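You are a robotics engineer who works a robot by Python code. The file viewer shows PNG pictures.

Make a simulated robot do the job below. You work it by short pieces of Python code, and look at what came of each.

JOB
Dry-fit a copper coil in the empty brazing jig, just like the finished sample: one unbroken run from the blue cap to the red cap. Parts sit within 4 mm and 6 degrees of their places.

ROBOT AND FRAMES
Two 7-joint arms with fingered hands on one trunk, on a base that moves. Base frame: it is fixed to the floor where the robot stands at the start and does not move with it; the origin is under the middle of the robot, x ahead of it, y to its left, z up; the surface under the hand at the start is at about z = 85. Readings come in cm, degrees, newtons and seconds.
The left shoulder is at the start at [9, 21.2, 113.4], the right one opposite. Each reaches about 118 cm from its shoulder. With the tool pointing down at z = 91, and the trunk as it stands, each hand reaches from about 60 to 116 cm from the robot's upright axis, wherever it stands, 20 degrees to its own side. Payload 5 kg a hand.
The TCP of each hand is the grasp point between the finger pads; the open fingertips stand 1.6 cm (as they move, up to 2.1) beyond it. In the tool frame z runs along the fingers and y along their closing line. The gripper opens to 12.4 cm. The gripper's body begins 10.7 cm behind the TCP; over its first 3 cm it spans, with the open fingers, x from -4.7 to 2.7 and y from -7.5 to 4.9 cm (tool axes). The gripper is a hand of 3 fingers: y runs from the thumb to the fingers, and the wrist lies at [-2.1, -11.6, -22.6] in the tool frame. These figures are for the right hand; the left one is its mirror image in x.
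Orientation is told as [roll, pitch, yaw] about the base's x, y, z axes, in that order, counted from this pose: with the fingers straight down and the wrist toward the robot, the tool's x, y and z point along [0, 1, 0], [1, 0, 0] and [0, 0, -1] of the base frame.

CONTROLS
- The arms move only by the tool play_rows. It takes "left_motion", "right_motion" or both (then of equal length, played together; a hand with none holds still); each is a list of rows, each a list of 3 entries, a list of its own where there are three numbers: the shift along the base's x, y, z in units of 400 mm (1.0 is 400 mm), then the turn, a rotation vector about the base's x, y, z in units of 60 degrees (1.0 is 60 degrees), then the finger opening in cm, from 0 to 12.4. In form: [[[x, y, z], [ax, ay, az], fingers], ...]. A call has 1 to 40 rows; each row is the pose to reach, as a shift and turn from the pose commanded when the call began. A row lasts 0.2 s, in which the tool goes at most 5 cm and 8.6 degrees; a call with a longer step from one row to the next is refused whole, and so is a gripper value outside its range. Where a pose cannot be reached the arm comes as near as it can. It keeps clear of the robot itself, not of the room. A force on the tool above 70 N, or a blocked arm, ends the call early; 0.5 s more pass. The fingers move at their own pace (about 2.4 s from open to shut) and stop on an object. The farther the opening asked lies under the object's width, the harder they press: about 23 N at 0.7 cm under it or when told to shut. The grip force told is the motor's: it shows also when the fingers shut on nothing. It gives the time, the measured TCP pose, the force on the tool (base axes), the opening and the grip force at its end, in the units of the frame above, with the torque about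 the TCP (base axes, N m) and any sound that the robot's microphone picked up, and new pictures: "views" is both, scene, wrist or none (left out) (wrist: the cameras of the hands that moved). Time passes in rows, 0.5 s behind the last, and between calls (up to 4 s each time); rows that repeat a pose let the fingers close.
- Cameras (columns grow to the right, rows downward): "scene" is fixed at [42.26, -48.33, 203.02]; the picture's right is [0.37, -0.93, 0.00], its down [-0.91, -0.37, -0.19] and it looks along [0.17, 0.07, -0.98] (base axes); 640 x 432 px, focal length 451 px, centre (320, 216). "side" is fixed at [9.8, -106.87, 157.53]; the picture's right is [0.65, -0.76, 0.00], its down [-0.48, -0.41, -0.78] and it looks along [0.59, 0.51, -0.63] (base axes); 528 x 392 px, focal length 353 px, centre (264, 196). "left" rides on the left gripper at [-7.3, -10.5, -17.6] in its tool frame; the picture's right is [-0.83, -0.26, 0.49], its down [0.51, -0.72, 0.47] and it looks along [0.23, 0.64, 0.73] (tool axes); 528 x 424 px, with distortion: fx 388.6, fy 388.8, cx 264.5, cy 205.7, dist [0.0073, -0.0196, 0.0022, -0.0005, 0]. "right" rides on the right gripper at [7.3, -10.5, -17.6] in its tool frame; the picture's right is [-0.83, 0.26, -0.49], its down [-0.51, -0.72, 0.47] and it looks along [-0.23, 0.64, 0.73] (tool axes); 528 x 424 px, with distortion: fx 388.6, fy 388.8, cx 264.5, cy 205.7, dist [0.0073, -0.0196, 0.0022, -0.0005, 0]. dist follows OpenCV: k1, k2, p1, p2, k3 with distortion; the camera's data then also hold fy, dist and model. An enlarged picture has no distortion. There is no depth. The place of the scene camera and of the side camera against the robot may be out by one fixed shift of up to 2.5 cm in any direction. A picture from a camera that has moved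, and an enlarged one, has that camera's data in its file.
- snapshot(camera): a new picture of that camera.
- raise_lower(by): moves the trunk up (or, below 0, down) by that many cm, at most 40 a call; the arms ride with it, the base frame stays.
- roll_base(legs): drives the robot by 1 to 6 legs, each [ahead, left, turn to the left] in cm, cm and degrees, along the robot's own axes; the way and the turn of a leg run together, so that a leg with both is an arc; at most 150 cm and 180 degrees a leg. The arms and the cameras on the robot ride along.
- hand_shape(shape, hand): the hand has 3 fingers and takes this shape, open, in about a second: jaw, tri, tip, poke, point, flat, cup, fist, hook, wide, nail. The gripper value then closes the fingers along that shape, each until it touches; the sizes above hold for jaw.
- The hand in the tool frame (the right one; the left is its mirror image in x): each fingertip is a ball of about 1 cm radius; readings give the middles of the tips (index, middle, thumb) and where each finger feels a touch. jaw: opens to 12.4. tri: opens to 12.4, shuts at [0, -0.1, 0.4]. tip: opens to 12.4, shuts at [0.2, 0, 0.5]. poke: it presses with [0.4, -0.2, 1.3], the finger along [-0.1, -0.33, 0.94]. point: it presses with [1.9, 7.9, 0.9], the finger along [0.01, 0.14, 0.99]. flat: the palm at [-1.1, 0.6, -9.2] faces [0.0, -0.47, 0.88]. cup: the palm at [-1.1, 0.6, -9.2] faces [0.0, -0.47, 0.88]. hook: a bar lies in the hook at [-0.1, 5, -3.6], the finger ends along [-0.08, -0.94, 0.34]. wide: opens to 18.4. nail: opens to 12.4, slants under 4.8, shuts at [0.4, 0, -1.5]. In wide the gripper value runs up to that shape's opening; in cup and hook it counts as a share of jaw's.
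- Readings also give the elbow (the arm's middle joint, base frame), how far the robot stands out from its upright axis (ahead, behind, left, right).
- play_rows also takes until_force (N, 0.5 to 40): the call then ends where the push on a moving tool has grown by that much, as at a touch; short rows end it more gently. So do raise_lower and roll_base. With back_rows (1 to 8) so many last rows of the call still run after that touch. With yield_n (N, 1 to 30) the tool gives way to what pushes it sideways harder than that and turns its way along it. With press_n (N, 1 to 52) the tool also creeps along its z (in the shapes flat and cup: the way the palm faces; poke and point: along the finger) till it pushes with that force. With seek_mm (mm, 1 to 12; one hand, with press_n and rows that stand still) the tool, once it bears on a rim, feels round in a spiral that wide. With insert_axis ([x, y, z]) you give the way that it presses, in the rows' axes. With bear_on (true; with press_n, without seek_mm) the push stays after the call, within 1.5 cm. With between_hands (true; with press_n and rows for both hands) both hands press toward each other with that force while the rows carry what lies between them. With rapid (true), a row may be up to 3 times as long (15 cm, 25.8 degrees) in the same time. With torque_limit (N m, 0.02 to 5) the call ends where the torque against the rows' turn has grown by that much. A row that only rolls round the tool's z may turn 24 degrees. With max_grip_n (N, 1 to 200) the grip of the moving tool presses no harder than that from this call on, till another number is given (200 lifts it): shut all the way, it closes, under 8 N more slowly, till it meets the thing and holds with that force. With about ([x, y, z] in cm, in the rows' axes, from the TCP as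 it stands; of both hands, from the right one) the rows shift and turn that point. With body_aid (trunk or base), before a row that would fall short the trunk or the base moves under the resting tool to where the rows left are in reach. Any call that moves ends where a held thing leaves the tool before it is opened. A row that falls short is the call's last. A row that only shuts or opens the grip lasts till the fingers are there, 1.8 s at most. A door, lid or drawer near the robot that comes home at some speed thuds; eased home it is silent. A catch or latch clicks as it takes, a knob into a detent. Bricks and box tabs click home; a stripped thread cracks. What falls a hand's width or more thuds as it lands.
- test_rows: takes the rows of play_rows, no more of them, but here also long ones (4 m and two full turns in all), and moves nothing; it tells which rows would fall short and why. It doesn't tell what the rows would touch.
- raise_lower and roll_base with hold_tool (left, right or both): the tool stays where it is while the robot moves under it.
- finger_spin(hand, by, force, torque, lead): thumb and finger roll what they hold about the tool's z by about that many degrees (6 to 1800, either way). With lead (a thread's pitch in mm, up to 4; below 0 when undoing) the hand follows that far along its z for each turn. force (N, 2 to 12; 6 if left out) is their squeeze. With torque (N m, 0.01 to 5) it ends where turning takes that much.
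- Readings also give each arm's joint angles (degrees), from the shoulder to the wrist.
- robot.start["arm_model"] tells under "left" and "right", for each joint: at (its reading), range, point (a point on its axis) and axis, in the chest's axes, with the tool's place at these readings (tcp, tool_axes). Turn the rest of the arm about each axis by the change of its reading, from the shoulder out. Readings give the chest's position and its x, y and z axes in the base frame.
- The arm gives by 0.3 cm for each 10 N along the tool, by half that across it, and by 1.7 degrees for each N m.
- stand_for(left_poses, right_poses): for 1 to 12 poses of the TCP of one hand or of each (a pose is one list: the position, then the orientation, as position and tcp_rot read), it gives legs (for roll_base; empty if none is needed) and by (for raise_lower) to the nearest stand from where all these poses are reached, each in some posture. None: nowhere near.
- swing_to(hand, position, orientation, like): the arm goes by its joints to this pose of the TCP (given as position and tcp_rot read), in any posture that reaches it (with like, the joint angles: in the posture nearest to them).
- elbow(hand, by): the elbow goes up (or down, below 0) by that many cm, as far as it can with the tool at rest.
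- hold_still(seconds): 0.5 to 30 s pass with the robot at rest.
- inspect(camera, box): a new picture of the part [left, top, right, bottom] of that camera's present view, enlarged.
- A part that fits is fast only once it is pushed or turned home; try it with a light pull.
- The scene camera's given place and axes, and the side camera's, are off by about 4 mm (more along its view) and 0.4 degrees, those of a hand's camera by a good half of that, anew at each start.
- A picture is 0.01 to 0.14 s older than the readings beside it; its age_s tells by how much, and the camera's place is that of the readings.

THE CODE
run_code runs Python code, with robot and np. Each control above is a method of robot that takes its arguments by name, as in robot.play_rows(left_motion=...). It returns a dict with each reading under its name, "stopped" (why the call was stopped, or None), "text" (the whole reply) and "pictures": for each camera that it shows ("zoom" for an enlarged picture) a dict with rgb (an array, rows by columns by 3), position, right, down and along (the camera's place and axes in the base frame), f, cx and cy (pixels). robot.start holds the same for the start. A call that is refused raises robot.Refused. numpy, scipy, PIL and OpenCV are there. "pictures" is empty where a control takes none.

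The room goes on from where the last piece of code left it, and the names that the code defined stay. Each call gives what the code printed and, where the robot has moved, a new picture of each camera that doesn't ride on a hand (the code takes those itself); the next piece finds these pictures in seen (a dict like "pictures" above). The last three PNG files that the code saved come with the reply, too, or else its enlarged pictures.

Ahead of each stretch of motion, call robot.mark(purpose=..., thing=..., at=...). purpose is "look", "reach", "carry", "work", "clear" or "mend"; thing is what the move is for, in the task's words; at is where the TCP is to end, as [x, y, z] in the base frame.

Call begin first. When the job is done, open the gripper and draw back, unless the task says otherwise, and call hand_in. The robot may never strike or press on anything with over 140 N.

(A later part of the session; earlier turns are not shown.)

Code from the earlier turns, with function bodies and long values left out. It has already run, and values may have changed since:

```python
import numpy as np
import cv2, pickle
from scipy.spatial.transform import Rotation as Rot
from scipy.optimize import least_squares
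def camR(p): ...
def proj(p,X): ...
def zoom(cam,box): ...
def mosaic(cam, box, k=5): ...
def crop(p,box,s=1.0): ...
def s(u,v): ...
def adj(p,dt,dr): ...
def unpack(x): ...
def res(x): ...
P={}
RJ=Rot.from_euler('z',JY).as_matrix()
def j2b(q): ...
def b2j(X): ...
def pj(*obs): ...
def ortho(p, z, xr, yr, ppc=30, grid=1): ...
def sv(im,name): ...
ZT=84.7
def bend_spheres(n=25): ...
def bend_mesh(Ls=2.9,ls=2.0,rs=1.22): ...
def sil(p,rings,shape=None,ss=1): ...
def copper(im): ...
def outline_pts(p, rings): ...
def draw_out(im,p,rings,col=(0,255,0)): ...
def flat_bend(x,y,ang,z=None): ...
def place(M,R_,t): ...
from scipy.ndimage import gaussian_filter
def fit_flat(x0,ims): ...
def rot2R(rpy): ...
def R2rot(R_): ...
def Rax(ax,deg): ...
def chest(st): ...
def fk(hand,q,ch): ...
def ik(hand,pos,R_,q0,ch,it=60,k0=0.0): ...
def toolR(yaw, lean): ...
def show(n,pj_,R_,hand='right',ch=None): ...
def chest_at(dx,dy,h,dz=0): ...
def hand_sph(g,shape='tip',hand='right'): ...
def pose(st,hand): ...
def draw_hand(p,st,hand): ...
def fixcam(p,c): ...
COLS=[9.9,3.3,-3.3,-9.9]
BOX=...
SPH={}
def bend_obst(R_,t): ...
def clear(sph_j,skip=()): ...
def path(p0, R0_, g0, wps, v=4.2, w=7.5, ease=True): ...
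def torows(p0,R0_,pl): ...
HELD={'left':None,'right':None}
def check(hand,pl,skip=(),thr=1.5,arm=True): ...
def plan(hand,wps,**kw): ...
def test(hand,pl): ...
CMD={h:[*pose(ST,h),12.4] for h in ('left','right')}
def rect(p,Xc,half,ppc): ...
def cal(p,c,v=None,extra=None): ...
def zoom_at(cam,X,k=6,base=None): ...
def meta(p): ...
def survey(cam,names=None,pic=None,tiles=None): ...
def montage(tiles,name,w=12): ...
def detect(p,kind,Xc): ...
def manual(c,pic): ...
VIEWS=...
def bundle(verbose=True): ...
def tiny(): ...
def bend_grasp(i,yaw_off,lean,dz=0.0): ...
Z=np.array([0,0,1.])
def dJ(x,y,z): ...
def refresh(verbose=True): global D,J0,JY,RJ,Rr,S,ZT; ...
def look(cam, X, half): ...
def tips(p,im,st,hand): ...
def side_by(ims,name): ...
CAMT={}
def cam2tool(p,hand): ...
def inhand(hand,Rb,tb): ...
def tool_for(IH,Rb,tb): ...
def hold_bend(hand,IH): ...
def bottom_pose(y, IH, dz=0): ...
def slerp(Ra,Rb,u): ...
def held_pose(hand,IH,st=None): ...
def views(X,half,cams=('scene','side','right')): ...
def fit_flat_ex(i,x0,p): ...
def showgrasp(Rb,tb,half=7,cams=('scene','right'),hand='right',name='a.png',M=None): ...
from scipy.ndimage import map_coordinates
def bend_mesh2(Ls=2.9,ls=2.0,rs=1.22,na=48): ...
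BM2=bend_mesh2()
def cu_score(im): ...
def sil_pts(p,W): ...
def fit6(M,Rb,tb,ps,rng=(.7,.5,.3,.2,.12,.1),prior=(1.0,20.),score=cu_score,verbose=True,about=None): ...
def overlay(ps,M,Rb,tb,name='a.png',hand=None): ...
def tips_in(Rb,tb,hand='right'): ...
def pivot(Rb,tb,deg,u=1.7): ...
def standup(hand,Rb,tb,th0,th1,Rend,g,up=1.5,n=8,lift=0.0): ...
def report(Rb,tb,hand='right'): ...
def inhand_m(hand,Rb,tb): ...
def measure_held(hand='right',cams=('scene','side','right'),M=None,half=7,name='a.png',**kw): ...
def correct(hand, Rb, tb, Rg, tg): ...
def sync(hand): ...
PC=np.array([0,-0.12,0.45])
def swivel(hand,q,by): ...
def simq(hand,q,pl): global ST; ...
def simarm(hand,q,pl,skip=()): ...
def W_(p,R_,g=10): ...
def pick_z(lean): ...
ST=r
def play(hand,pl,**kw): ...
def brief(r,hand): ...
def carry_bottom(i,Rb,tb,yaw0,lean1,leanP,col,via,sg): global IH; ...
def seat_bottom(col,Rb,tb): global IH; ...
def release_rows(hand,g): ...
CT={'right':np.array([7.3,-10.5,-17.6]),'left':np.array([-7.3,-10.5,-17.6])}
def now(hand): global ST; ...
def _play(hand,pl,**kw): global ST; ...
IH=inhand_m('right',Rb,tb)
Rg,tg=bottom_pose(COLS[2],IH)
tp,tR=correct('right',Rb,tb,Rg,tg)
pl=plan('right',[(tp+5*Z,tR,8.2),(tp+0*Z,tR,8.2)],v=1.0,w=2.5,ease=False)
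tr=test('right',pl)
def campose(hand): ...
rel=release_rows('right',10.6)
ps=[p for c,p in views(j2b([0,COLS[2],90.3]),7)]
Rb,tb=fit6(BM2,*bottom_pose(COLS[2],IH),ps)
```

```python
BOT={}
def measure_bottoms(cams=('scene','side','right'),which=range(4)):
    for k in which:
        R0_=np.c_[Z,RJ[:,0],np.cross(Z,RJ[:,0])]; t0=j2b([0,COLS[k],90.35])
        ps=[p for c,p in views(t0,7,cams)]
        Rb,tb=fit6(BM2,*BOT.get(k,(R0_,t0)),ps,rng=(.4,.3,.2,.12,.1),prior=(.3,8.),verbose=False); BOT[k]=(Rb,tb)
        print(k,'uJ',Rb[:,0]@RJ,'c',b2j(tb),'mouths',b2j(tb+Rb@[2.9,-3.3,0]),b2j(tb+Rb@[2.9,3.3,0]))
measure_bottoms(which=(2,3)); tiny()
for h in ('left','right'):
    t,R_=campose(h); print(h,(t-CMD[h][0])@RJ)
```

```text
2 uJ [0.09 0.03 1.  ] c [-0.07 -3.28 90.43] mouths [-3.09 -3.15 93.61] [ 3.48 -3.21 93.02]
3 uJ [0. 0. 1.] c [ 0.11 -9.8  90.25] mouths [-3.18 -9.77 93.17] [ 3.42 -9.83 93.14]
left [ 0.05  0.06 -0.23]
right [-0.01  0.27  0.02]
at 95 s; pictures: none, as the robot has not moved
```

```python
t,R_,_=CMD['right']; Rp=toolR(0,15); pc=j2b([0.05,-3.25-.2,93.2+1.0])-Rp@PC
pl=path(t,R_,10.6,[(t+dJ(0,0,2.2),slerp(R_,Rp,.5),9.5),(pc+1.5*Z,Rp,6.8)],v=1.2,w=5)+[(pc+1.3*Z,Rp,6.8)]
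robot.mark(purpose='work',thing='press the fourth return bend level in its slot',at=pc.tolist())
r=play('right',pl); print(r['right_fingertips'])
t2,R2=pose(ST,'right'); print([b2j(t2+R2@np.array(c)) for c in r['right_fingertips']])
r=play('right',plan('right',[(pc-.4*Z,Rp,6.8)],v=.3,ease=False),until_force=3)
measure_bottoms(which=(2,)); ps=[p for c,p in views(j2b([0,COLS[2],92]),7)]; overlay(ps,BM2,*BOT[2])
```

```text
t=96.7 posJ=[ 0.29 -3.09 96.04] F=[ 1.07  0.56 -0.1 ] T=[ 0.   -0.03 -0.01] gap=7.3 grip=0.1 q=[117, 79, -73, 135, 56, -102, 67] elbow=[-23. -42. 111.] back=29.2
   errJ [0.12 0.24 0.11] rot [ 0.   -0.2   0.19]
[[0.01, 4.42, 0.57], [-1.28, -0.42, -5.76], [0.08, -4.66, 0.31]]
[array([ 4.72, -3.22, 95.5 ]), array([ -0.15,  -2.84, 101.93]), array([-4.37, -3.11, 95.7 ])]
 t=98.5 posJ=[ 0.02 -3.14 94.88] F=[-0.29  0.42  1.1 ] T=[-0.01 -0.03  0.01] gap=6.72 grip=0.1 q=[116, 79, -73, 136, 55, -101, 68] elbow=[-23. -42. 111.] back=29.2
   ['right_touch: [[0.32, 4.34, 1.39], -, -]', "stopped in row 6 (right hand): the force on the tool changed by as much as was asked; the commanded pose now lies on the row's line, as far along as the tool got"]
   errJ [-0.15  0.2   0.65] rot [ 0.   -0.2   0.19]
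2 uJ [ 0.01 -0.02  1.  ] c [-0.11 -3.38 90.28] mouths [-3.38 -3.42 93.21] [ 3.22 -3.46 93.14]
at 99 s; pictures: scene, side, a.png
```

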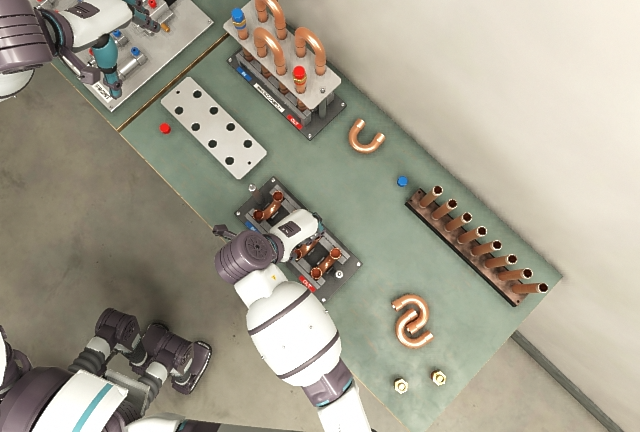

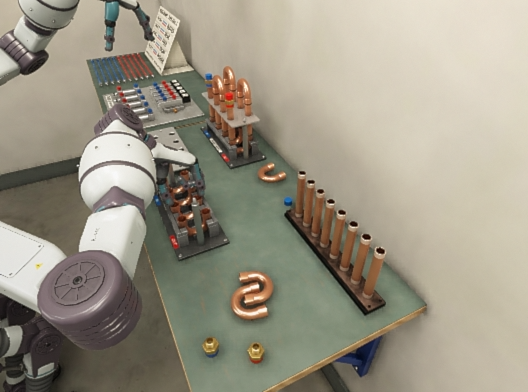

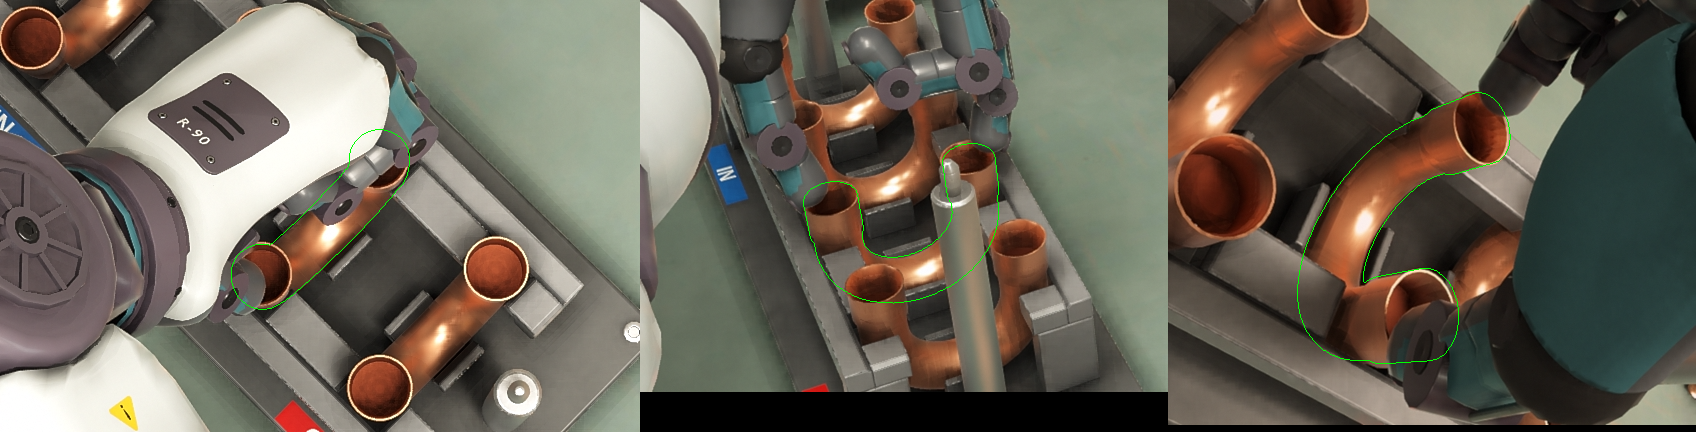

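```python
def pad(pl,n): return pl+[pl[-1]]*(n-len(pl))
def play2(plL,plR,**kw):
    global ST
    n=max(len(plL),len(plR)); plL,plR=pad(plL,n),pad(plR,n)
    r=robot.play_rows(left_motion=torows(*CMD['left'][:2],plL),right_motion=torows(*CMD['right'][:2],plR),**kw); ST=r
    for h,pl in (('left',plL),('right',plR)):
        t,R_=pose(r,h); CMD[h]=[t,R_,pl[-1][2]] if r['stopped'] else list(pl[-1]); brief(r,h); print('   errJ',(t-pl[-1][0])@RJ)
    if r['stopped']: raise RuntimeError('unexpected stop')
    return r
pc_=(P['phI']+P['phO'])/2; pyaw=np.degrees(np.arctan2(-((P['phI']-P['phO'])@RJ)[0],((P['phI']-P['phO'])@RJ)[1])); print(b2j(pc_),pyaw,np.linalg.norm(P['phI']-P['phO']),np.linalg.norm(P['pinI']-P['pinO']))
BOX['plate0']=((-.35,21.5,ZT),(10.25,52.6,87.36))
LgR=toolR(pyaw,0); Lgp=pc_+LgR@np.array([-.1,.08,0]); Lgp[2]=87.33
plL=plan('left',[(Lgp+dJ(0,0,10),LgR,12.4),(Lgp+dJ(0,0,3.5),LgR,12.4)])
t,R_,_=CMD['right']; R0_=toolR(0,0)
plR=plan('right',[(t+dJ(0,0,8),R_,6.8),(j2b([14,-10,109]),R0_,6.8),(P['t0']+dJ(-2,0,8),R0_,6.8)])
check('left',plL); check('right',plR); simarm('left',ST['left_joint angles'],plL); simarm('right',ST['right_joint angles'],plR)
Lt=j2b([0,0,101]); plC=path(Lgp,LgR,10,[(Lgp+dJ(0,-3,12),LgR,10),(j2b([2,15,106]),LgR,10),(Lt+4*Z,LgR,10),(Lt,LgR,10)])
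test('left',plL+[(Lgp,LgR,12.4)]+plC); test('right',plR); simarm('left',ST['left_joint angles'],plL+plC); tiny()
```

```text
[ 4.94 37.06 87.35] 0.019186877849615747 27.992619610619553 28.082637795060787
 rows 10 near: {} joint margin 1 q [110.  28. -71. 103.  53. -80.  48.]
 rows 11 near: {} joint margin 9 q [124.  73. -64.  85.  67. -84.  31.]
  arm clearance (np.float64(16.1), 'table', 9) margin 1 q [110.  28. -71. 103.  53. -80.  48.] elbow [-37.  69. 103.]
  arm clearance (np.float64(13.1), 'postO', 0) margin 9 q [124.  73. -64.  85.  67. -84.  31.] elbow [-19. -38. 114.]
  test: left hand would fall short: row 24, 25 (row 24: the arm would meet the other arm; short by 3.0 cm and 0.0 degrees; the last pose is in reach with the trunk moved by -20.0 cm; with body_aid the robot looks for a place from which the rows are in reach)
left fingertips at the last pose, as now bent (base frame): [[61.1, -42.5, 100.5], [62.1, -40.2, 100.3], [48.3, -36.1, 100.6]]
  test: every row is in reach
right fingertips at the last pose, as now bent (base frame): [[77.2, -66.2, 109.4], [72.4, -65.6, 115.5], [69.1, -62.8, 109.5]]
  arm clearance (np.float64(14.6), 'table', 10) margin 1 q [128.  -7. -80.  95.  59. -92.  77.] elbow [-22.  44. 116.]
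at 99 s; pictures: scene, side
```

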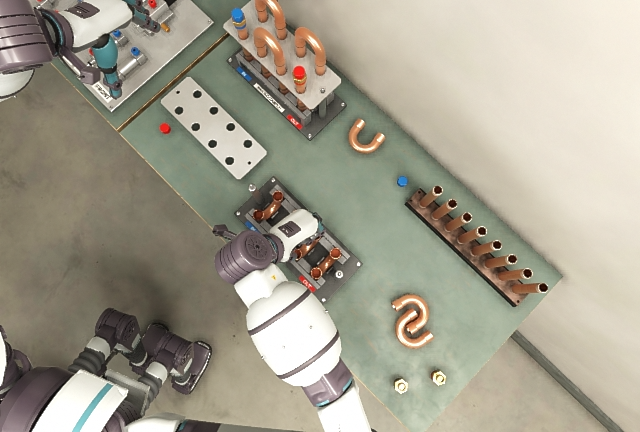

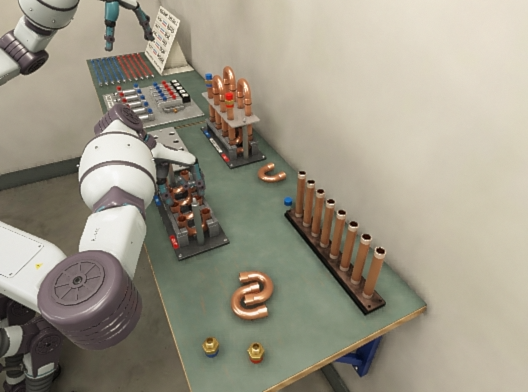

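```python
robot.mark(purpose='reach',thing='tube plate (left hand); first tube (right hand)',at=Lgp.tolist())
r=play2(plL,plR); print(r['left_fingertips']); tiny()
```

```text
t=101.3 posJ=[ 4.73 37.07 90.72] F=[-0.37  0.61 -0.2 ] T=[-0.03  0.02  0.01] gap=12.39 grip=0.1 q=[113, 29, -74, 104, 54, -78, 50] elbow=[-37.  70. 104.] back=29.2
   errJ [-0.29  0.11 -0.11]
 t=101.3 posJ=[ 26.95 -16.37 109.97] F=[-0.56 -1.   -0.3 ] T=[-0.    0.01  0.02] gap=6.85 grip=0.0 q=[125, 73, -66, 86, 68, -84, 31] elbow=[-19. -39. 114.] back=29.2
   errJ [-0.11  0.19  0.09]
[[-0.9, 7.08, 0.43], [1.64, 7.24, 0.52], [0.03, -7.24, 0.13]]
at 101 s; pictures: scene, side
```

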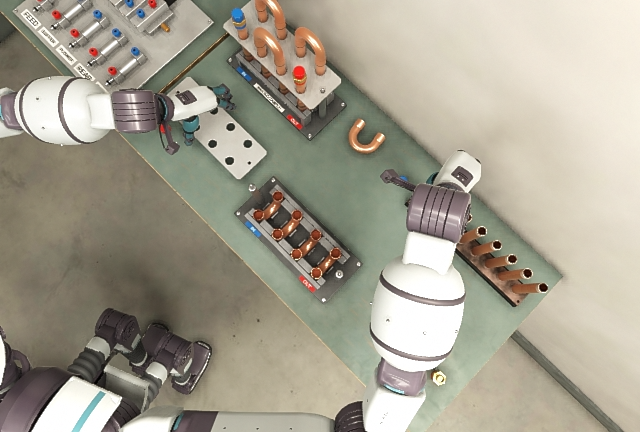

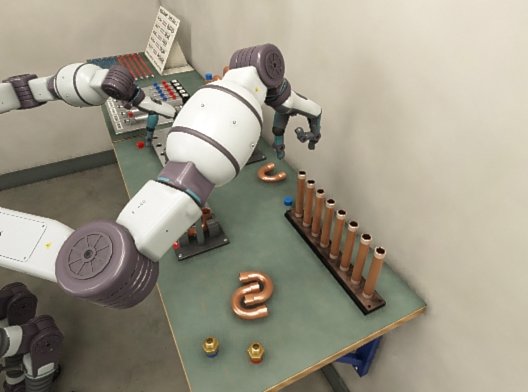

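```python
tl=[]
for h in ('left','right'):
    v_=survey(h,tiles=tl)
    if len(v_['obs'])>=2: VIEWS.append(v_)
    t,R_=campose(h); print(h,(t-CMD[h][0])@RJ,np.degrees(Rot.from_matrix(R_@CMD[h][1].T).as_rotvec())@RJ)
bundle(); montage(tl,'b.png')
measure_bottoms(cams=('scene','side'))
def plate_lines():
    a=np.linspace(0,2*np.pi,40); L=[np.array([(5.28,14.95,0),(4.7,15.53,0),(-4.7,15.53,0),(-5.28,14.95,0),(-5.28,-14.95,0),(-4.7,-15.53,0),(4.7,-15.53,0),(5.28,-14.95,0),(5.28,14.95,0)])]
    for y in (14.02,-14.02): L.append(np.c_[.6*np.cos(a),y+.6*np.sin(a),0*a])
    for y in COLS:
        for x in (3.3,-3.3): L.append(np.c_[x+1.3*np.cos(a),y+1.3*np.sin(a),0*a])
    return L
PLN=plate_lines()
def draw_lines(p,L,R_,t,im=None,col=(0,255,0)):
    im=p['rgb'].copy() if im is None else im
    for l in L:
        W=l@R_.T+t
        if ((W-p['position'])@p['along']).min()>2: cv2.polylines(im,[np.round(proj(p,W)*16).astype(np.int32)],False,col,1,cv2.LINE_AA,4)
    return im
ims=[tips(p,draw_lines(p,PLN,RJ,pc_),ST,'left') for c,p in views(pc_,15,('scene','side','left'))]; side_by(ims,'a.png')
```

```text
left [-0.35  0.08  0.  ] [ 0.25  0.05 -0.21]
right [-0.18  0.27  0.02] [-0.33 -0.23  0.55]
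S [ 0.31 -1.23 -2.26 -0.24  0.18 -0.  ]
D [ 0.55 -0.86 -1.36 -0.02  0.23  0.16]
R [ 0.   -0.14  0.03  0.06  0.13  0.19]
L [-0.15  0.06 -0.04 -0.    0.02 -0.01]
  S 36 rms 0.35 max 1.2 
  D 32 rms 0.30 max 1.2 
  R 14 rms 0.33 max 0.8 [-0.    0.03 -0.04  0.07  0.02  0.05]
  L 10 rms 0.14 max 0.4 [-0.01  0.02  0.    0.    0.03  0.01]
  R 6 rms 0.19 max 0.4 [-0.01 -0.04 -0.01 -0.08  0.04 -0.01]
  L 2 rms 0.14 max 0.2 [ 0.01 -0.    0.   -0.01 -0.03 -0.01]
  R 4 rms 0.07 max 0.1 [-0.02 -0.01 -0.09  0.02  0.05 -0.  ]
  R 6 rms 0.23 max 0.4 [ 0.01  0.04  0.09  0.   -0.04 -0.03]
  R 4 rms 0.31 max 0.5 [-0.02 -0.01  0.02  0.02 -0.02 -0.03]
  L 2 rms 0.10 max 0.1 [-0.01  0.    0.    0.    0.   -0.01]
  R 3 rms 0.28 max 0.4 [ 0.04 -0.03  0.02 -0.02 -0.05  0.01]
jig centre (old J frame) [-0.01  0.04 85.95] sd [0.08 0.07 0.11] t0 [ 28.98 -16.5  101.85] t7 [ 29.05 -47.29 101.84]
0 uJ [-0.03  0.01  1.  ] c [-0.07  9.49 92.89] mouths [-3.45  9.53 95.68] [ 3.14  9.52 95.88]
1 uJ [0.06 0.01 1.  ] c [-0.07  3.12 92.13] mouths [-3.18  3.15 95.22] [ 3.4   3.16 94.82]
2 uJ [-0.1   0.    0.99] c [ 0.15 -3.42 91.63] mouths [-3.43 -3.43 94.18] [ 3.14 -3.39 94.84]
3 uJ [0.01 0.02 1.  ] c [ 0.15 -9.75 90.31] mouths [-3.12 -9.75 93.25] [ 3.48 -9.63 93.18]
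at 101 s; pictures: b.png, a.png
```

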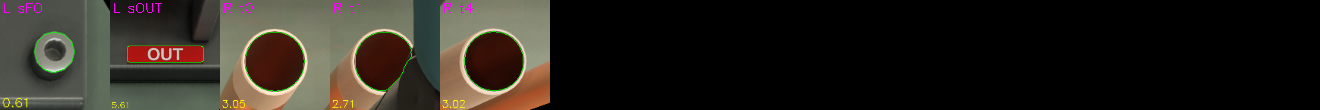

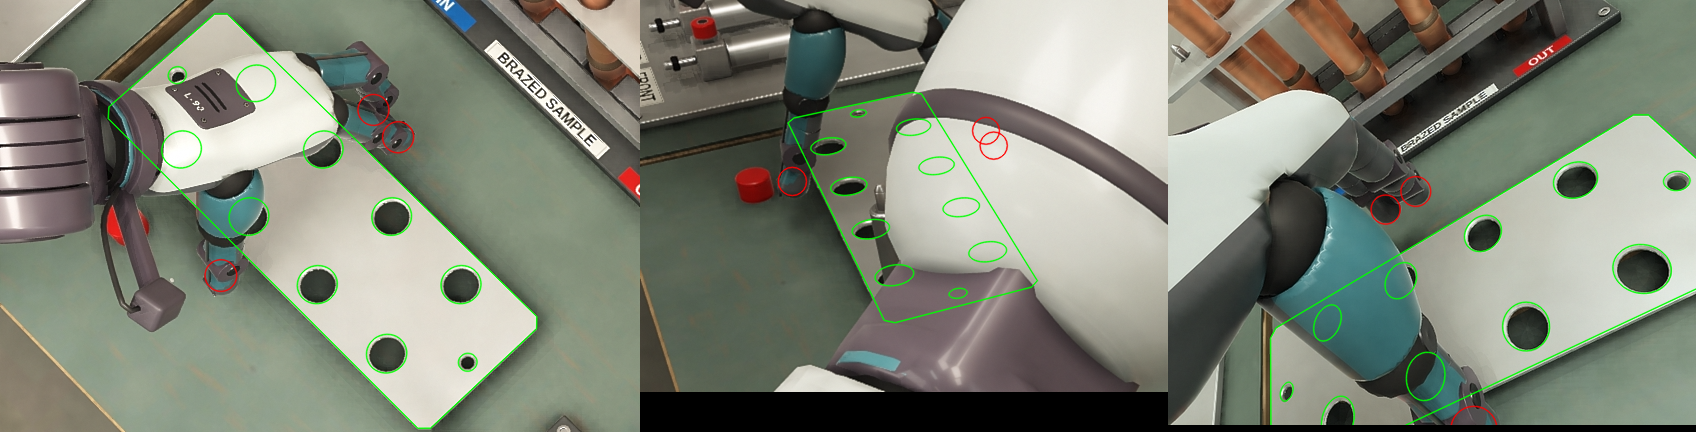

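```python
VIEWS[-1]['obs'].pop('t1',None); bundle(False); BOT.clear()
sv(ortho(look('scene',j2b([0,0,93]),16),93.2,(-6,6),(-15,15),40,grid=3.3),'b.png')
def resync(hand,w=.6):
    t,R_=campose(hand); t2,R2=pose(ST,hand); e=w*t+(1-w)*t2-CMD[hand][0]; CMD[hand][0]=CMD[hand][0]+e
    CMD[hand][1]=slerp(CMD[hand][1],slerp(R2,R_,w),.8); print('  resync',e@RJ)
resync('left')
r=play('left',plan('left',[(Lgp,LgR,12.4)],v=1.5))
r=play('left',[(Lgp,LgR,11.3),(Lgp,LgR,9.8),(Lgp,LgR,9.8),(Lgp,LgR,9.8)],max_grip_n=22); print(r['left_fingertips'])
ims=[tips(p,draw_lines(p,PLN,RJ,pc_),ST,'left') for c,p in views(pc_,15,('scene','left'))]; side_by(ims,'a.png')
```

```text
jig centre (old J frame) [-0.02  0.03 85.96] sd [0.08 0.07 0.11] t0 [ 28.99 -16.49 101.85] t7 [ 29.03 -47.29 101.85]
  resync [-0.33  0.09 -0.04]
 t=102.6 posJ=[ 5.17 37.   87.11] F=[ 0.58 -0.08 -0.6 ] T=[ 0.02 -0.02 -0.03] gap=12.39 grip=0.0 q=[110, 28, -75, 103, 52, -76, 50] elbow=[-38.  70. 103.] back=29.1
   errJ [ 0.15  0.05 -0.22] rot [ 0.   -0.1   0.07]
 t=104.7 posJ=[ 5.33 36.86 87.1 ] F=[ 0.51 -0.44  0.  ] T=[-0.04  0.01  0.01] gap=10.12 grip=11.4 q=[110, 28, -75, 103, 51, -76, 50] elbow=[-37.  70. 103.] back=29.1
   ['left_touch: [[-0.91, 5.19, 0.1], [1.51, 5.16, 0.1], [-0.01, -5.36, -0.03]]']
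   errJ [ 0.31 -0.1  -0.23] rot [-0.1  -0.1   0.07]
[[-0.76, 5.82, 0.52], [1.51, 5.89, 0.56], [-0.04, -6.12, 0.42]]
at 105 s; pictures: scene, side, b.png, a.png
```

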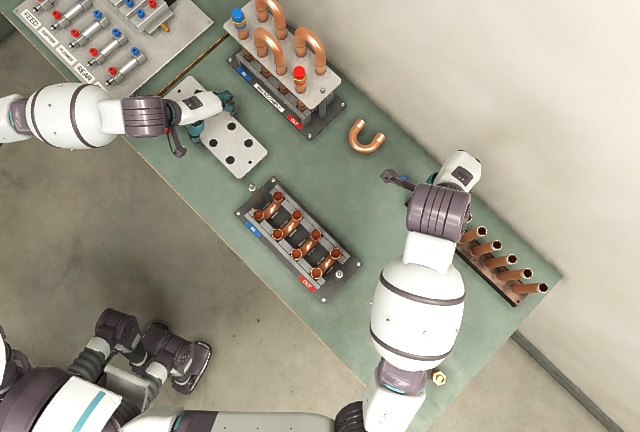

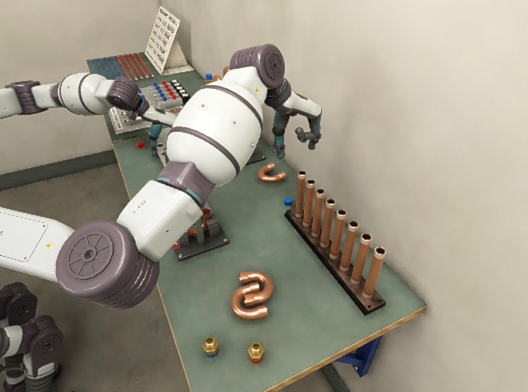

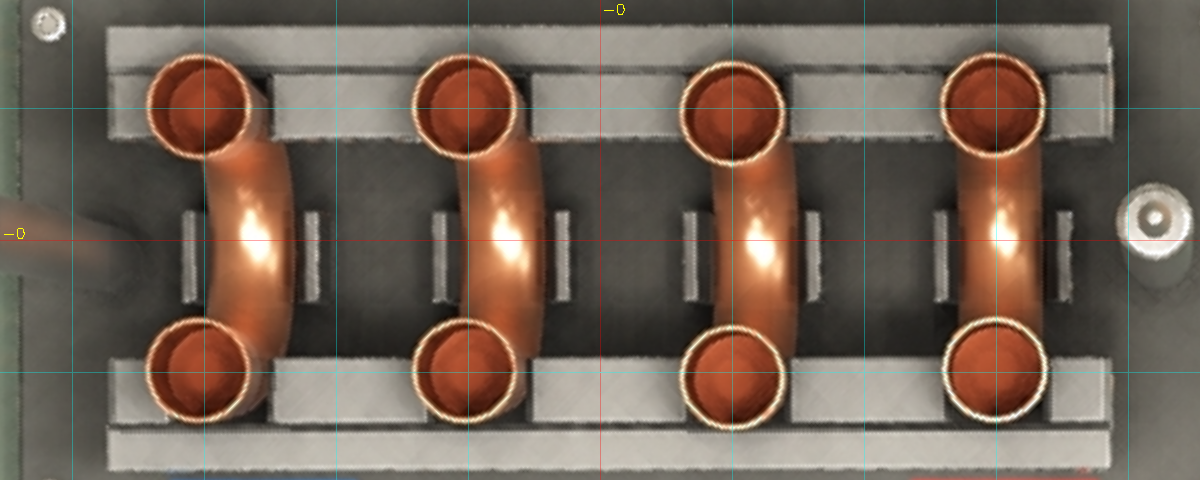

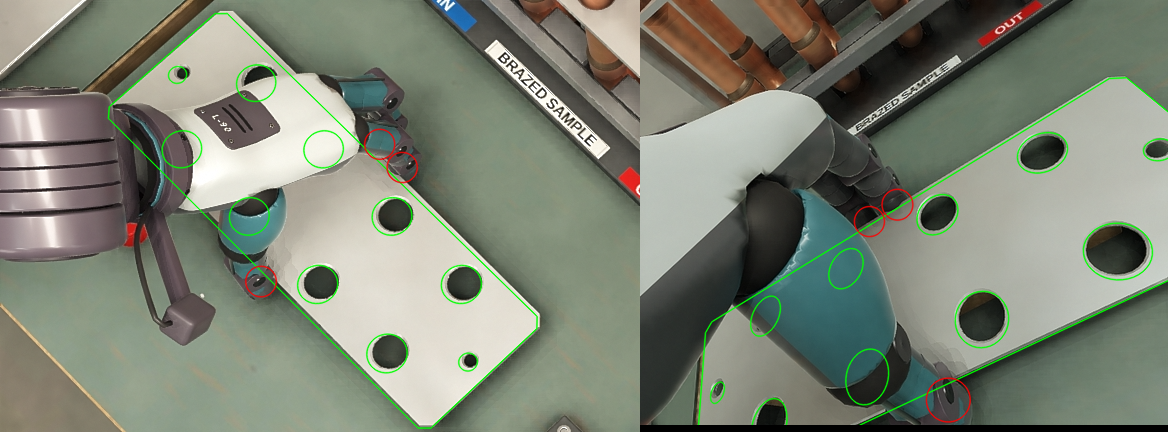

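```python
robot.mark(purpose='carry',thing='tube plate onto the jig posts',at=j2b([0,0,100.8]).tolist())
G=9.4
r=play('left',[(Lgp,LgR,G),(Lgp+.4*Z,LgR,G),(Lgp+1.2*Z,LgR,G),(Lgp+2*Z,LgR,G)],max_grip_n=22); print(r['left_fingertips'])
def fit_lines(L,R_,t,ps,rng=(.6,.4,.25,.15,.1),prior=(1,5.),verbose=True):
    # plate: bright inside the outline, darker outside and in the holes
    V=[];N=[]
    o=L[0]
    for a,b in zip(o[:-1],o[1:]):
        n=int(np.linalg.norm(b-a)/.4)+1; d=(b-a)/np.linalg.norm(b-a); nn=np.array([d[1],-d[0],0]); nn*=np.sign(nn@(a+b))
        for u in (np.arange(n)+.5)/n: V.append(a+u*(b-a)); N.append(nn)
    V=np.array(V);N=np.array(N); R0_,t0=R_.copy(),t.copy()
    gs=[gaussian_filter(p['rgb'].astype(np.float32).min(2),.8) for p in ps]
    for rg in rng:
        data=[]
        for p,g in zip(ps,gs):
            Vv=V.copy(); vis=((np.array(p['position'])-t)@R_-V); Vv[:,2]=np.where((vis*N).sum(1)>0,-TH*0,0)
            W=Vv@R_.T+t; uv=proj(p,W); uv2=proj(p,W+.1*np.cross(N,Z)@R_.T); d=uv2-uv; n=np.c_[d[:,1],-d[:,0]]; n/=np.linalg.norm(n,axis=1)[:,None]
            n*=np.sign(((proj(p,W+.1*N@R_.T)-uv)*n).sum(1))[:,None]; ppc=p['f']/((t-p['position'])@p['along']); Lp=max(3,int(rg*ppc))
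            oo=np.arange(-Lp-2,Lp+2.1,.5); pts=uv[:,None]+oo[None,:,None]*n[:,None]
            pr=map_coordinates(g,[pts[...,1],pts[...,0]],order=1,cval=np.nan); gd=np.nan_to_num(pr[:,:-4]-pr[:,4:]); o2=oo[2:-2]
            j=gd.argmax(1); ok=(gd.max(1)>14)&(j>0)&(j<len(o2)-1); w_=np.clip(gd-.6*gd.max(1)[:,None],0,None)*(np.abs(o2[None]-o2[j][:,None])<=2); off=(w_*o2).sum(1)/(w_.sum(1)+1e-9)
            data.append((p,Vv[ok],uv[ok]+off[ok,None]*n[ok],n[ok],ppc))
        def res(x):
            Rn=Rot.from_rotvec(np.radians(x[3:])).as_matrix()@R_; tn=t+x[:3]
            return np.concatenate([((proj(p,Vv@Rn.T+tn)-e)*n).sum(1)/ppc/.03 for p,Vv,e,n,ppc in data if len(Vv)]+[(tn-t0)/prior[0],np.degrees(Rot.from_matrix(Rn@R0_.T).as_rotvec())/prior[1]])
        so=least_squares(res,np.zeros(6),loss='cauchy',f_scale=max(1,rg/.1)); R_=Rot.from_rotvec(np.radians(so.x[3:])).as_matrix()@R_; t=t+so.x[:3]
    if verbose: print('  plate fit pts',[len(d[1]) for d in data],'med %.3f'%(np.median(np.abs(so.fun[:-6]))*.03),'cJ',b2j(t),'rotJ',np.degrees(Rot.from_matrix(RJ.T@R_).as_rotvec()))
    return R_,t
TH=.35
ps=[p for c,p in views(pc_+2*Z,15,('scene','left'))]
Rp,tpl=fit_lines(PLN,RJ,pc_+dJ(.25,0,2),ps); side_by([draw_lines(p,PLN,Rp,tpl) for p in ps],'a.png')
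```

```text
t=105.9 posJ=[ 5.33 36.99 89.26] F=[-1.06  0.2  -3.2 ] T=[ 0.01  0.   -0.02] gap=9.97 grip=19.8 q=[112, 28, -75, 103, 53, -77, 50] elbow=[-37.  70. 104.] back=29.1
   ['left_touch: [[-0.92, 5.19, 0.09], [1.49, 5.17, -0.11], [0.01, -5.41, -0.09]]']
   errJ [ 0.31  0.04 -0.07] rot [-0.2   0.   -0.13]
[[-0.85, 5.82, 0.5], [1.5, 5.76, 0.51], [0.0, -6.11, 0.46]]
  plate fit pts [161, 94] med 0.018 cJ [ 5.35 37.03 89.34] rotJ [ 4.67 -1.21 -0.87]
at 106 s; pictures: scene, side, a.png
```

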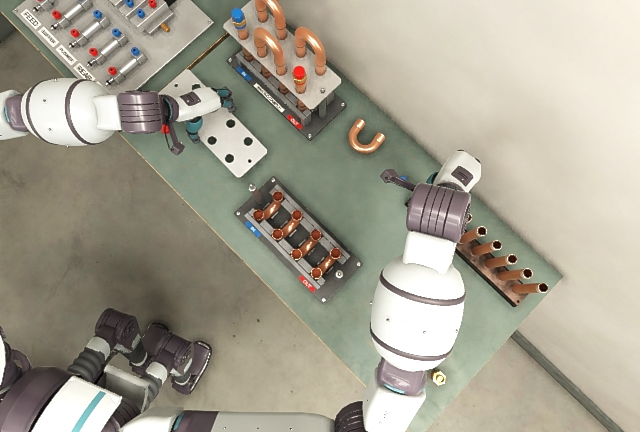

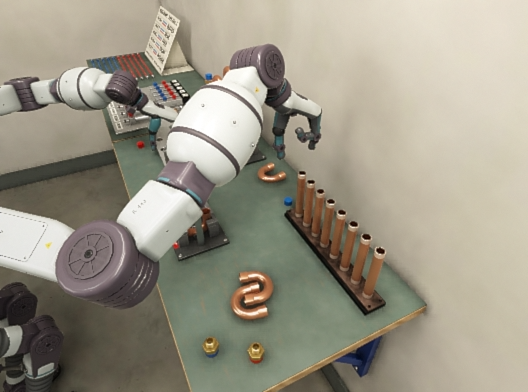

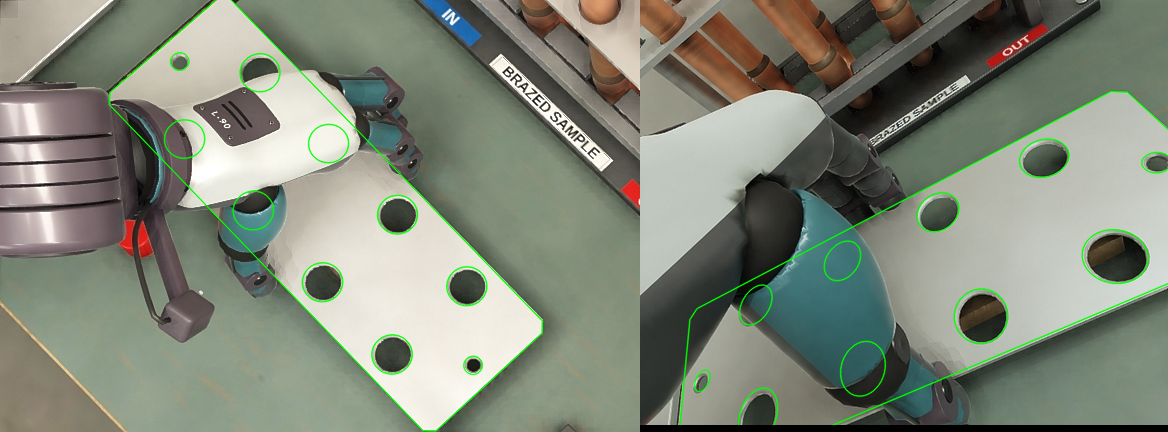

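```python
ps=[p for c,p in views(tpl,15,('scene','left'))]
Rp,tpl=fit_lines(PLN,Rp,tpl,ps); side_by([draw_lines(p,PLN,Rp,tpl) for p in ps],'a.png')
```

```text
plate fit pts [157, 94] med 0.024 cJ [ 5.36 37.07 89.21] rotJ [ 4.74 -2.85 -0.93]
at 106 s; pictures: a.png
```

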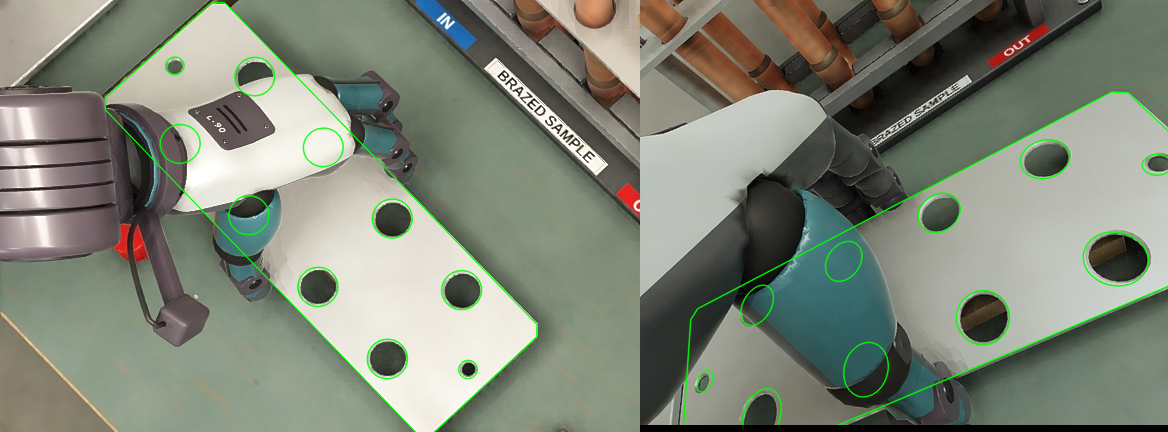

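```python
Rp=RJ@Rot.from_rotvec(np.radians([4.7,-1.5,-.9])).as_matrix(); tpl=j2b([5.35,37.05,89.3])
pinc=(P['pinI']+P['pinO'])/2; print(b2j(pinc),b2j(P['pinI']),b2j(P['pinO']))
ZP=100.95
Ltp,LtR=correct('left',Rp,tpl,RJ,j2b([0.03,0.02,ZP]))
t,R_=CMD['left'][:2]; IHP=(R_.T@Rp,R_.T@(tpl-t))
HELD['left']=np.array([[*(IHP[0]@[x,y,-.2]+IHP[1]),.3] for x in (-5,0,5) for y in np.linspace(-15.3,15.3,21)]); del BOX['plate0']
pl=plan('left',[(t+dJ(0,-1,8),slerp(R_,LtR,.6),G),(t+dJ(-1,-5,17),LtR,G),(Ltp+dJ(1,10,6),LtR,G),(Ltp+dJ(0,0,5),LtR,G),(Ltp+dJ(0,0,3),LtR,G)],v=3.2)
check('left',pl); tr=test('left',pl)
if 'every row is in reach' in tr['text']:
    r=play('left',pl)
tiny()
```

```text
[  0.04   0.05 101.81] [ -0.    14.06 101.85] [  0.09 -13.96 101.77]
 rows 18 near: {} joint margin 17 q [131.  -6. -79.  96.  64. -89.  79.]
  test: every row is in reach
left fingertips at the last pose, as now bent (base frame): [[59.9, -42.1, 103.3], [60.7, -39.8, 103.1], [49.2, -36.8, 103.6]]
 t=109.9 posJ=[  0.37   0.14 103.8 ] F=[-0.01  0.54 -3.1 ] T=[ 0.01  0.01 -0.01] gap=9.82 grip=17.7 q=[135, -5, -82, 95, 67, -84, 81] elbow=[-23.  46. 121.] back=29.2
   ['left_touch: [[-0.91, 5.12, -0.01], [1.47, 5.22, -0.32], [-0.05, -5.4, -0.12]]']
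   errJ [ 0.67  0.22 -0.2 ] rot [-0.31  0.06  0.24]
at 110 s; pictures: scene, side
```

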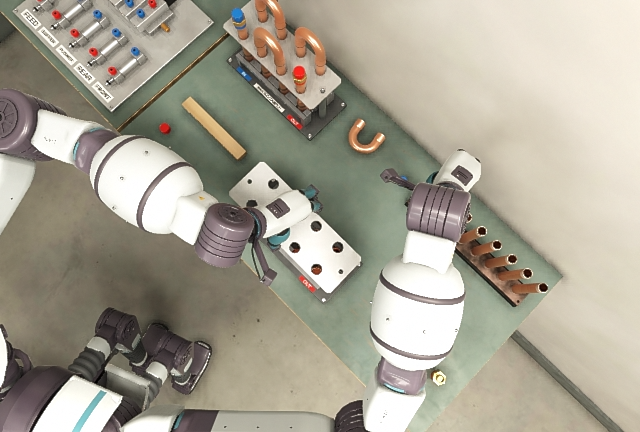

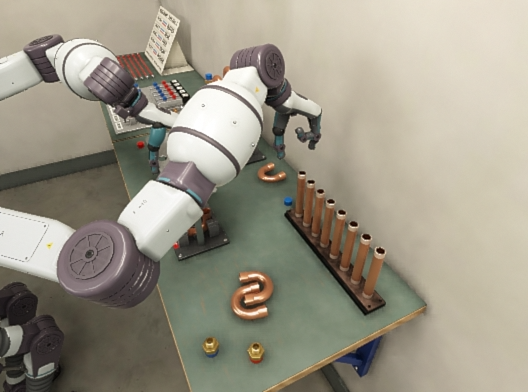

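```python
t,R_=campose('left'); Rp,tpl=R_@IHP[0],t+R_@IHP[1]
ps=[p for c,p in views(tpl,15,('scene','left'))]+[look('scene',tpl+dJ(0,-11,0),7),look('scene',tpl+dJ(0,11,0),7),look('side',tpl+dJ(0,-11,0),8)]
Rp,tpl=fit_lines(PLN,Rp,tpl,ps[:4]); 
side_by([draw_lines(p,PLN,Rp,tpl) for p in ps[:2]],'a.png'); side_by([draw_lines(p,PLN,Rp,tpl) for p in ps[2:]],'b.png')
print('holes',b2j(tpl+Rp@[0,14.02,0]),b2j(tpl+Rp@[0,-14.02,0]))
```

```text
plate fit pts [174, 91, 91, 74] med 0.017 cJ [  0.27   0.19 103.94] rotJ [ 2.89 -1.28  0.34]
holes [  0.18  14.19 104.65] [  0.36 -13.81 103.23]
at 110 s; pictures: a.png, b.png
```

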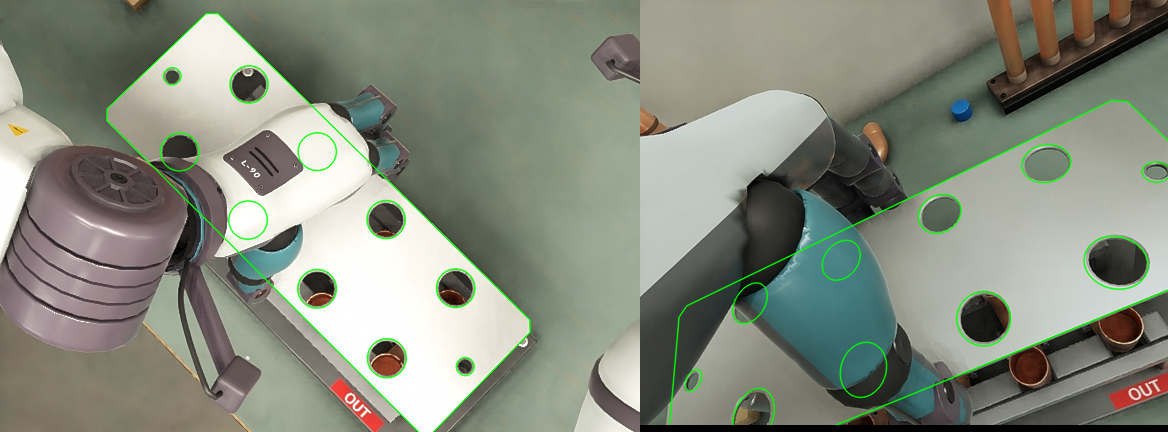

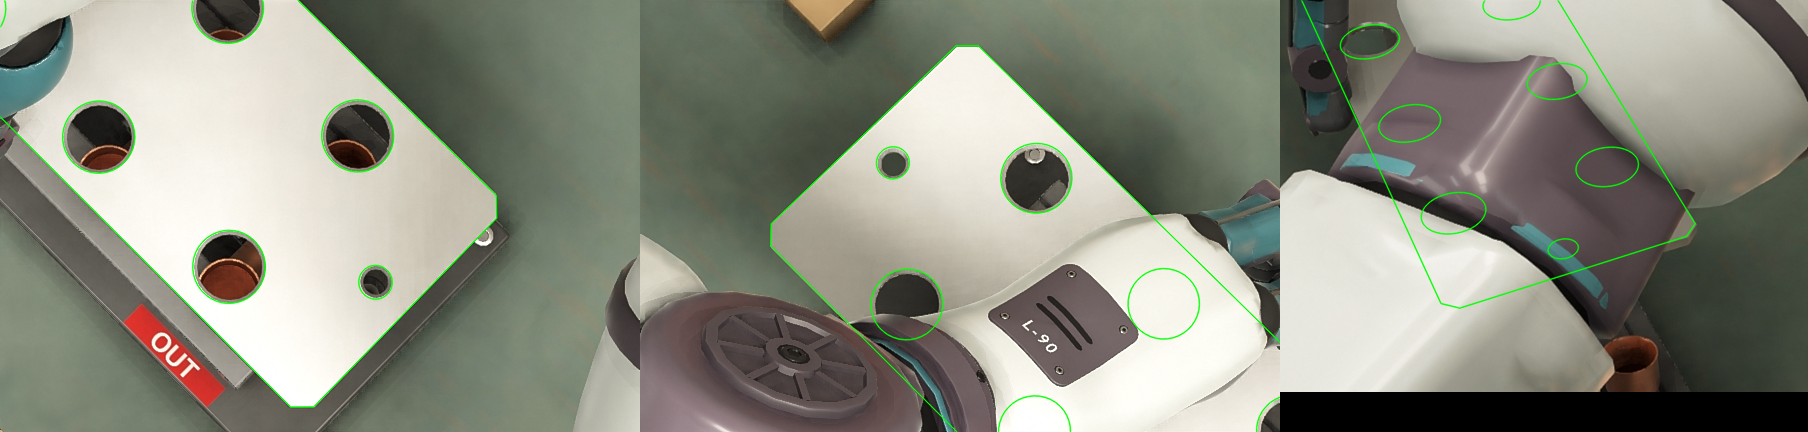

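```python
t,R_=campose('left'); IHP=(R_.T@Rp,R_.T@(tpl-t))
Ltp,LtR=correct('left',Rp,tpl,RJ@Rax([0,0,1],.15),j2b([0.04,0.05,ZP]))
pl=plan('left',[(Ltp+1.8*Z,LtR,G)],v=.45,w=1.2,ease=False); pl+=path(*pl[-1],[(Ltp-.4*Z,LtR,G)],v=.3,ease=False)
r=play('left',pl,until_force=3.5)
def measure_plate(name='a.png'):
    global Rp,tpl
    t,R_=campose('left'); Rp,tpl=R_@IHP[0],t+R_@IHP[1]
    ps=[p for c,p in views(tpl,15,('scene','left'))]+[look('scene',tpl+dJ(0,-12,0),5),look('scene',tpl+dJ(0,12,0),5)]
    Rp,tpl=fit_lines(PLN,Rp,tpl,ps); side_by([draw_lines(p,PLN,Rp,tpl) for p in ps[1:]],name)
    print('holes',b2j(tpl+Rp@[0,14.02,0]),b2j(tpl+Rp@[0,-14.02,0]))
measure_plate()
```

```text
t=112.6 posJ=[  0.08   0.01 100.45] F=[ 0.25 -0.33 -0.9 ] T=[-0.04 -0.06  0.01] gap=9.98 grip=19.1 q=[137, -3, -89, 97, 70, -76, 85] elbow=[-24.  47. 123.] back=29.2
   ['left_touch: [[-0.79, 5.21, 0.01], [1.46, 5.35, -0.35], [-0.05, -5.38, -0.09]]']
   errJ [ 0.61  0.22 -0.18] rot [-0.23 -0.25  0.44]
  plate fit pts [168, 88, 87, 63] med 0.015 cJ [ -0.06   0.15 100.66] rotJ [-0.2  -0.43 -0.04]
holes [ -0.05  14.17 100.62] [ -0.07 -13.87 100.71]
at 113 s; pictures: scene, side, a.png
```

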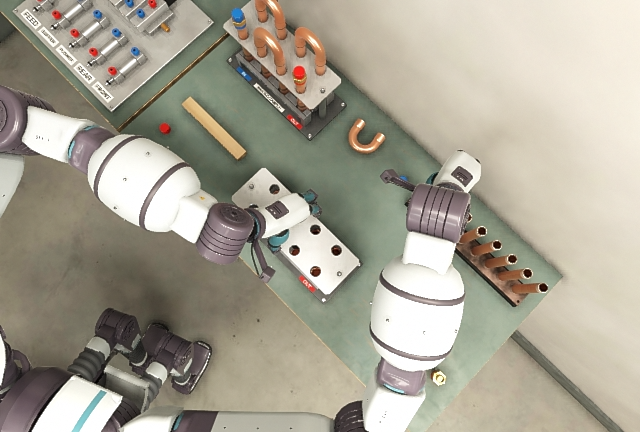

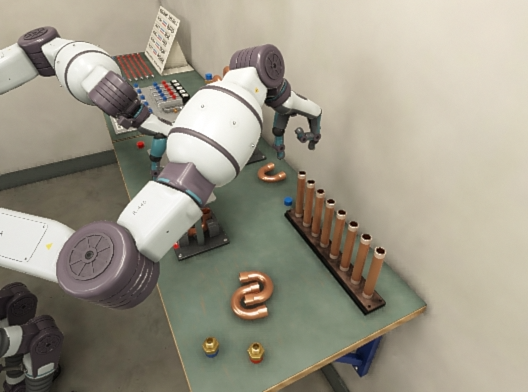

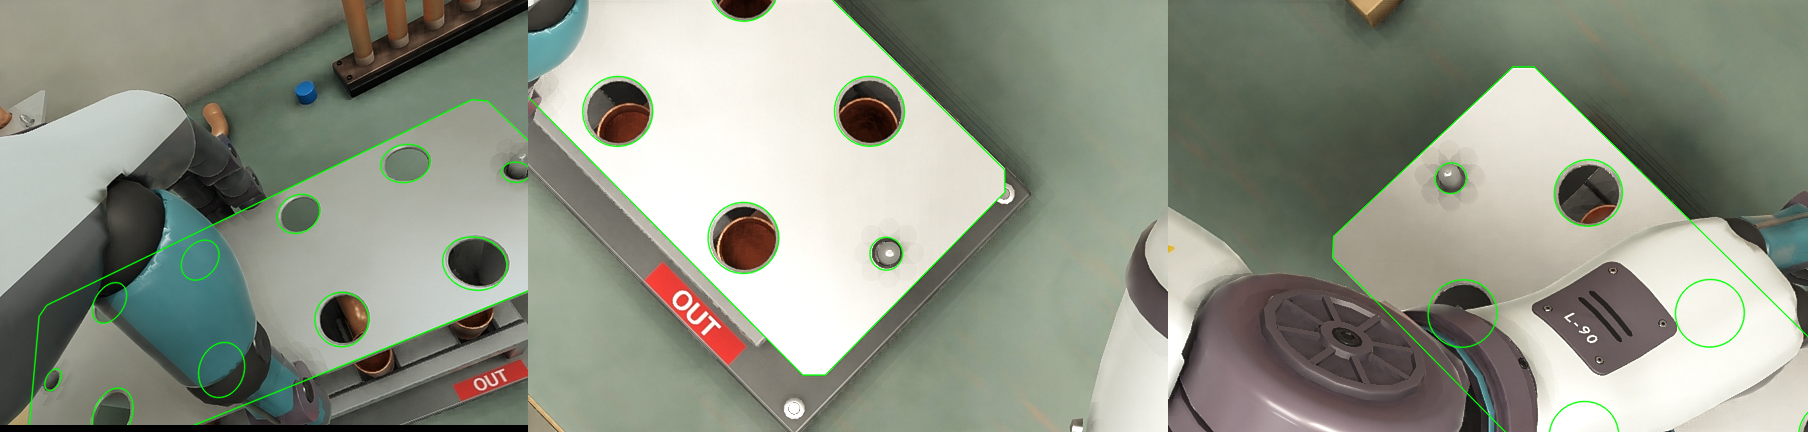

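```python
resync('left'); HELD['left']=None
t,R_,_=CMD['left']
robot.mark(purpose='clear',thing='tube plate',at=j2b([3,36,112]).tolist())
BOX['plate']=((-5.3,-15.5,100.4),(5.3,15.5,100.85)); BOX['riser']=((3.5,26,ZT),(6.5,48,87.1))
rel=[(t,R_,11.2),(t,R_,12.2),(t+1.5*Z,R_,12.4)]
pl=path(*rel[-1],[(t+dJ(0,1,8),R_,12.4),(j2b([2,36,113]),toolR(-85,0),12.4)])
check('left',pl); simarm('left',ST['left_joint angles'],pl); tr=test('left',rel+pl)
assert 'every row is in reach' in tr['text']
r=play('left',rel+pl)
robot.mark(purpose='reach',thing='first copper tube',at=(P['t0']-1.5*Z).tolist())
r=robot.hand_shape(shape='tri',hand='right'); ST=r; brief(r,'right'); print(r['right_fingertips']); CMD['right'][2]=12.4
ps=[look('scene',j2b([0,0,100.8]),15),look('left',j2b([0,0,100.8]),12)]
Rp,tpl=fit_lines(PLN,RJ,j2b([0,0.1,100.8]),ps); side_by([draw_lines(p,PLN,Rp,tpl) for p in ps]+[robot.snapshot(camera='left')['pictures']['left']['rgb']],'a.png')
```

```text
resync [ 0.52  0.21 -0.18]
 rows 15 near: {'plate': (1.3, 'row0', 'hand16')} joint margin 20 q [126.  20. -63.  76. 113. -93. -45.]
  arm clearance (np.float64(18.8), 'plate', 0) margin 20 q [126.  20. -63.  76. 113. -93. -45.] elbow [-32.  66. 116.]
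  test: every row is in reach
left fingertips at the last pose, as now bent (base frame): [[68.0, -12.0, 112.6], [70.3, -12.6, 112.5], [72.5, -0.9, 112.7]]
 t=122.2 posJ=[  1.99  36.16 112.97] F=[ 0.35 -0.07 -1.  ] T=[ 0.    0.02 -0.02] gap=12.2 grip=0.0 q=[128, 21, -66, 76, 116, -91, -46] elbow=[-33.  66. 117.] back=29.2
   errJ [-0.01  0.16 -0.03] rot [-0.41  0.07 -0.21]
 t=123.1 posJ=[ 26.88 -16.29 109.9 ] F=[-0.63 -0.05 -0.1 ] T=[-0.02  0.01 -0.01] gap=11.4 grip=0.2 q=[125, 73, -65, 86, 68, -84, 31] elbow=[-19. -39. 114.] back=29.2
[[1.18, 7.04, 0.37], [-1.32, 6.66, 0.52], [0.1, -6.91, 0.27]]
  plate fit pts [209, 204] med 0.015 cJ [ -0.02   0.06 100.98] rotJ [ 0.15 -0.08  0.32]
at 124 s; pictures: scene, side, a.png
```

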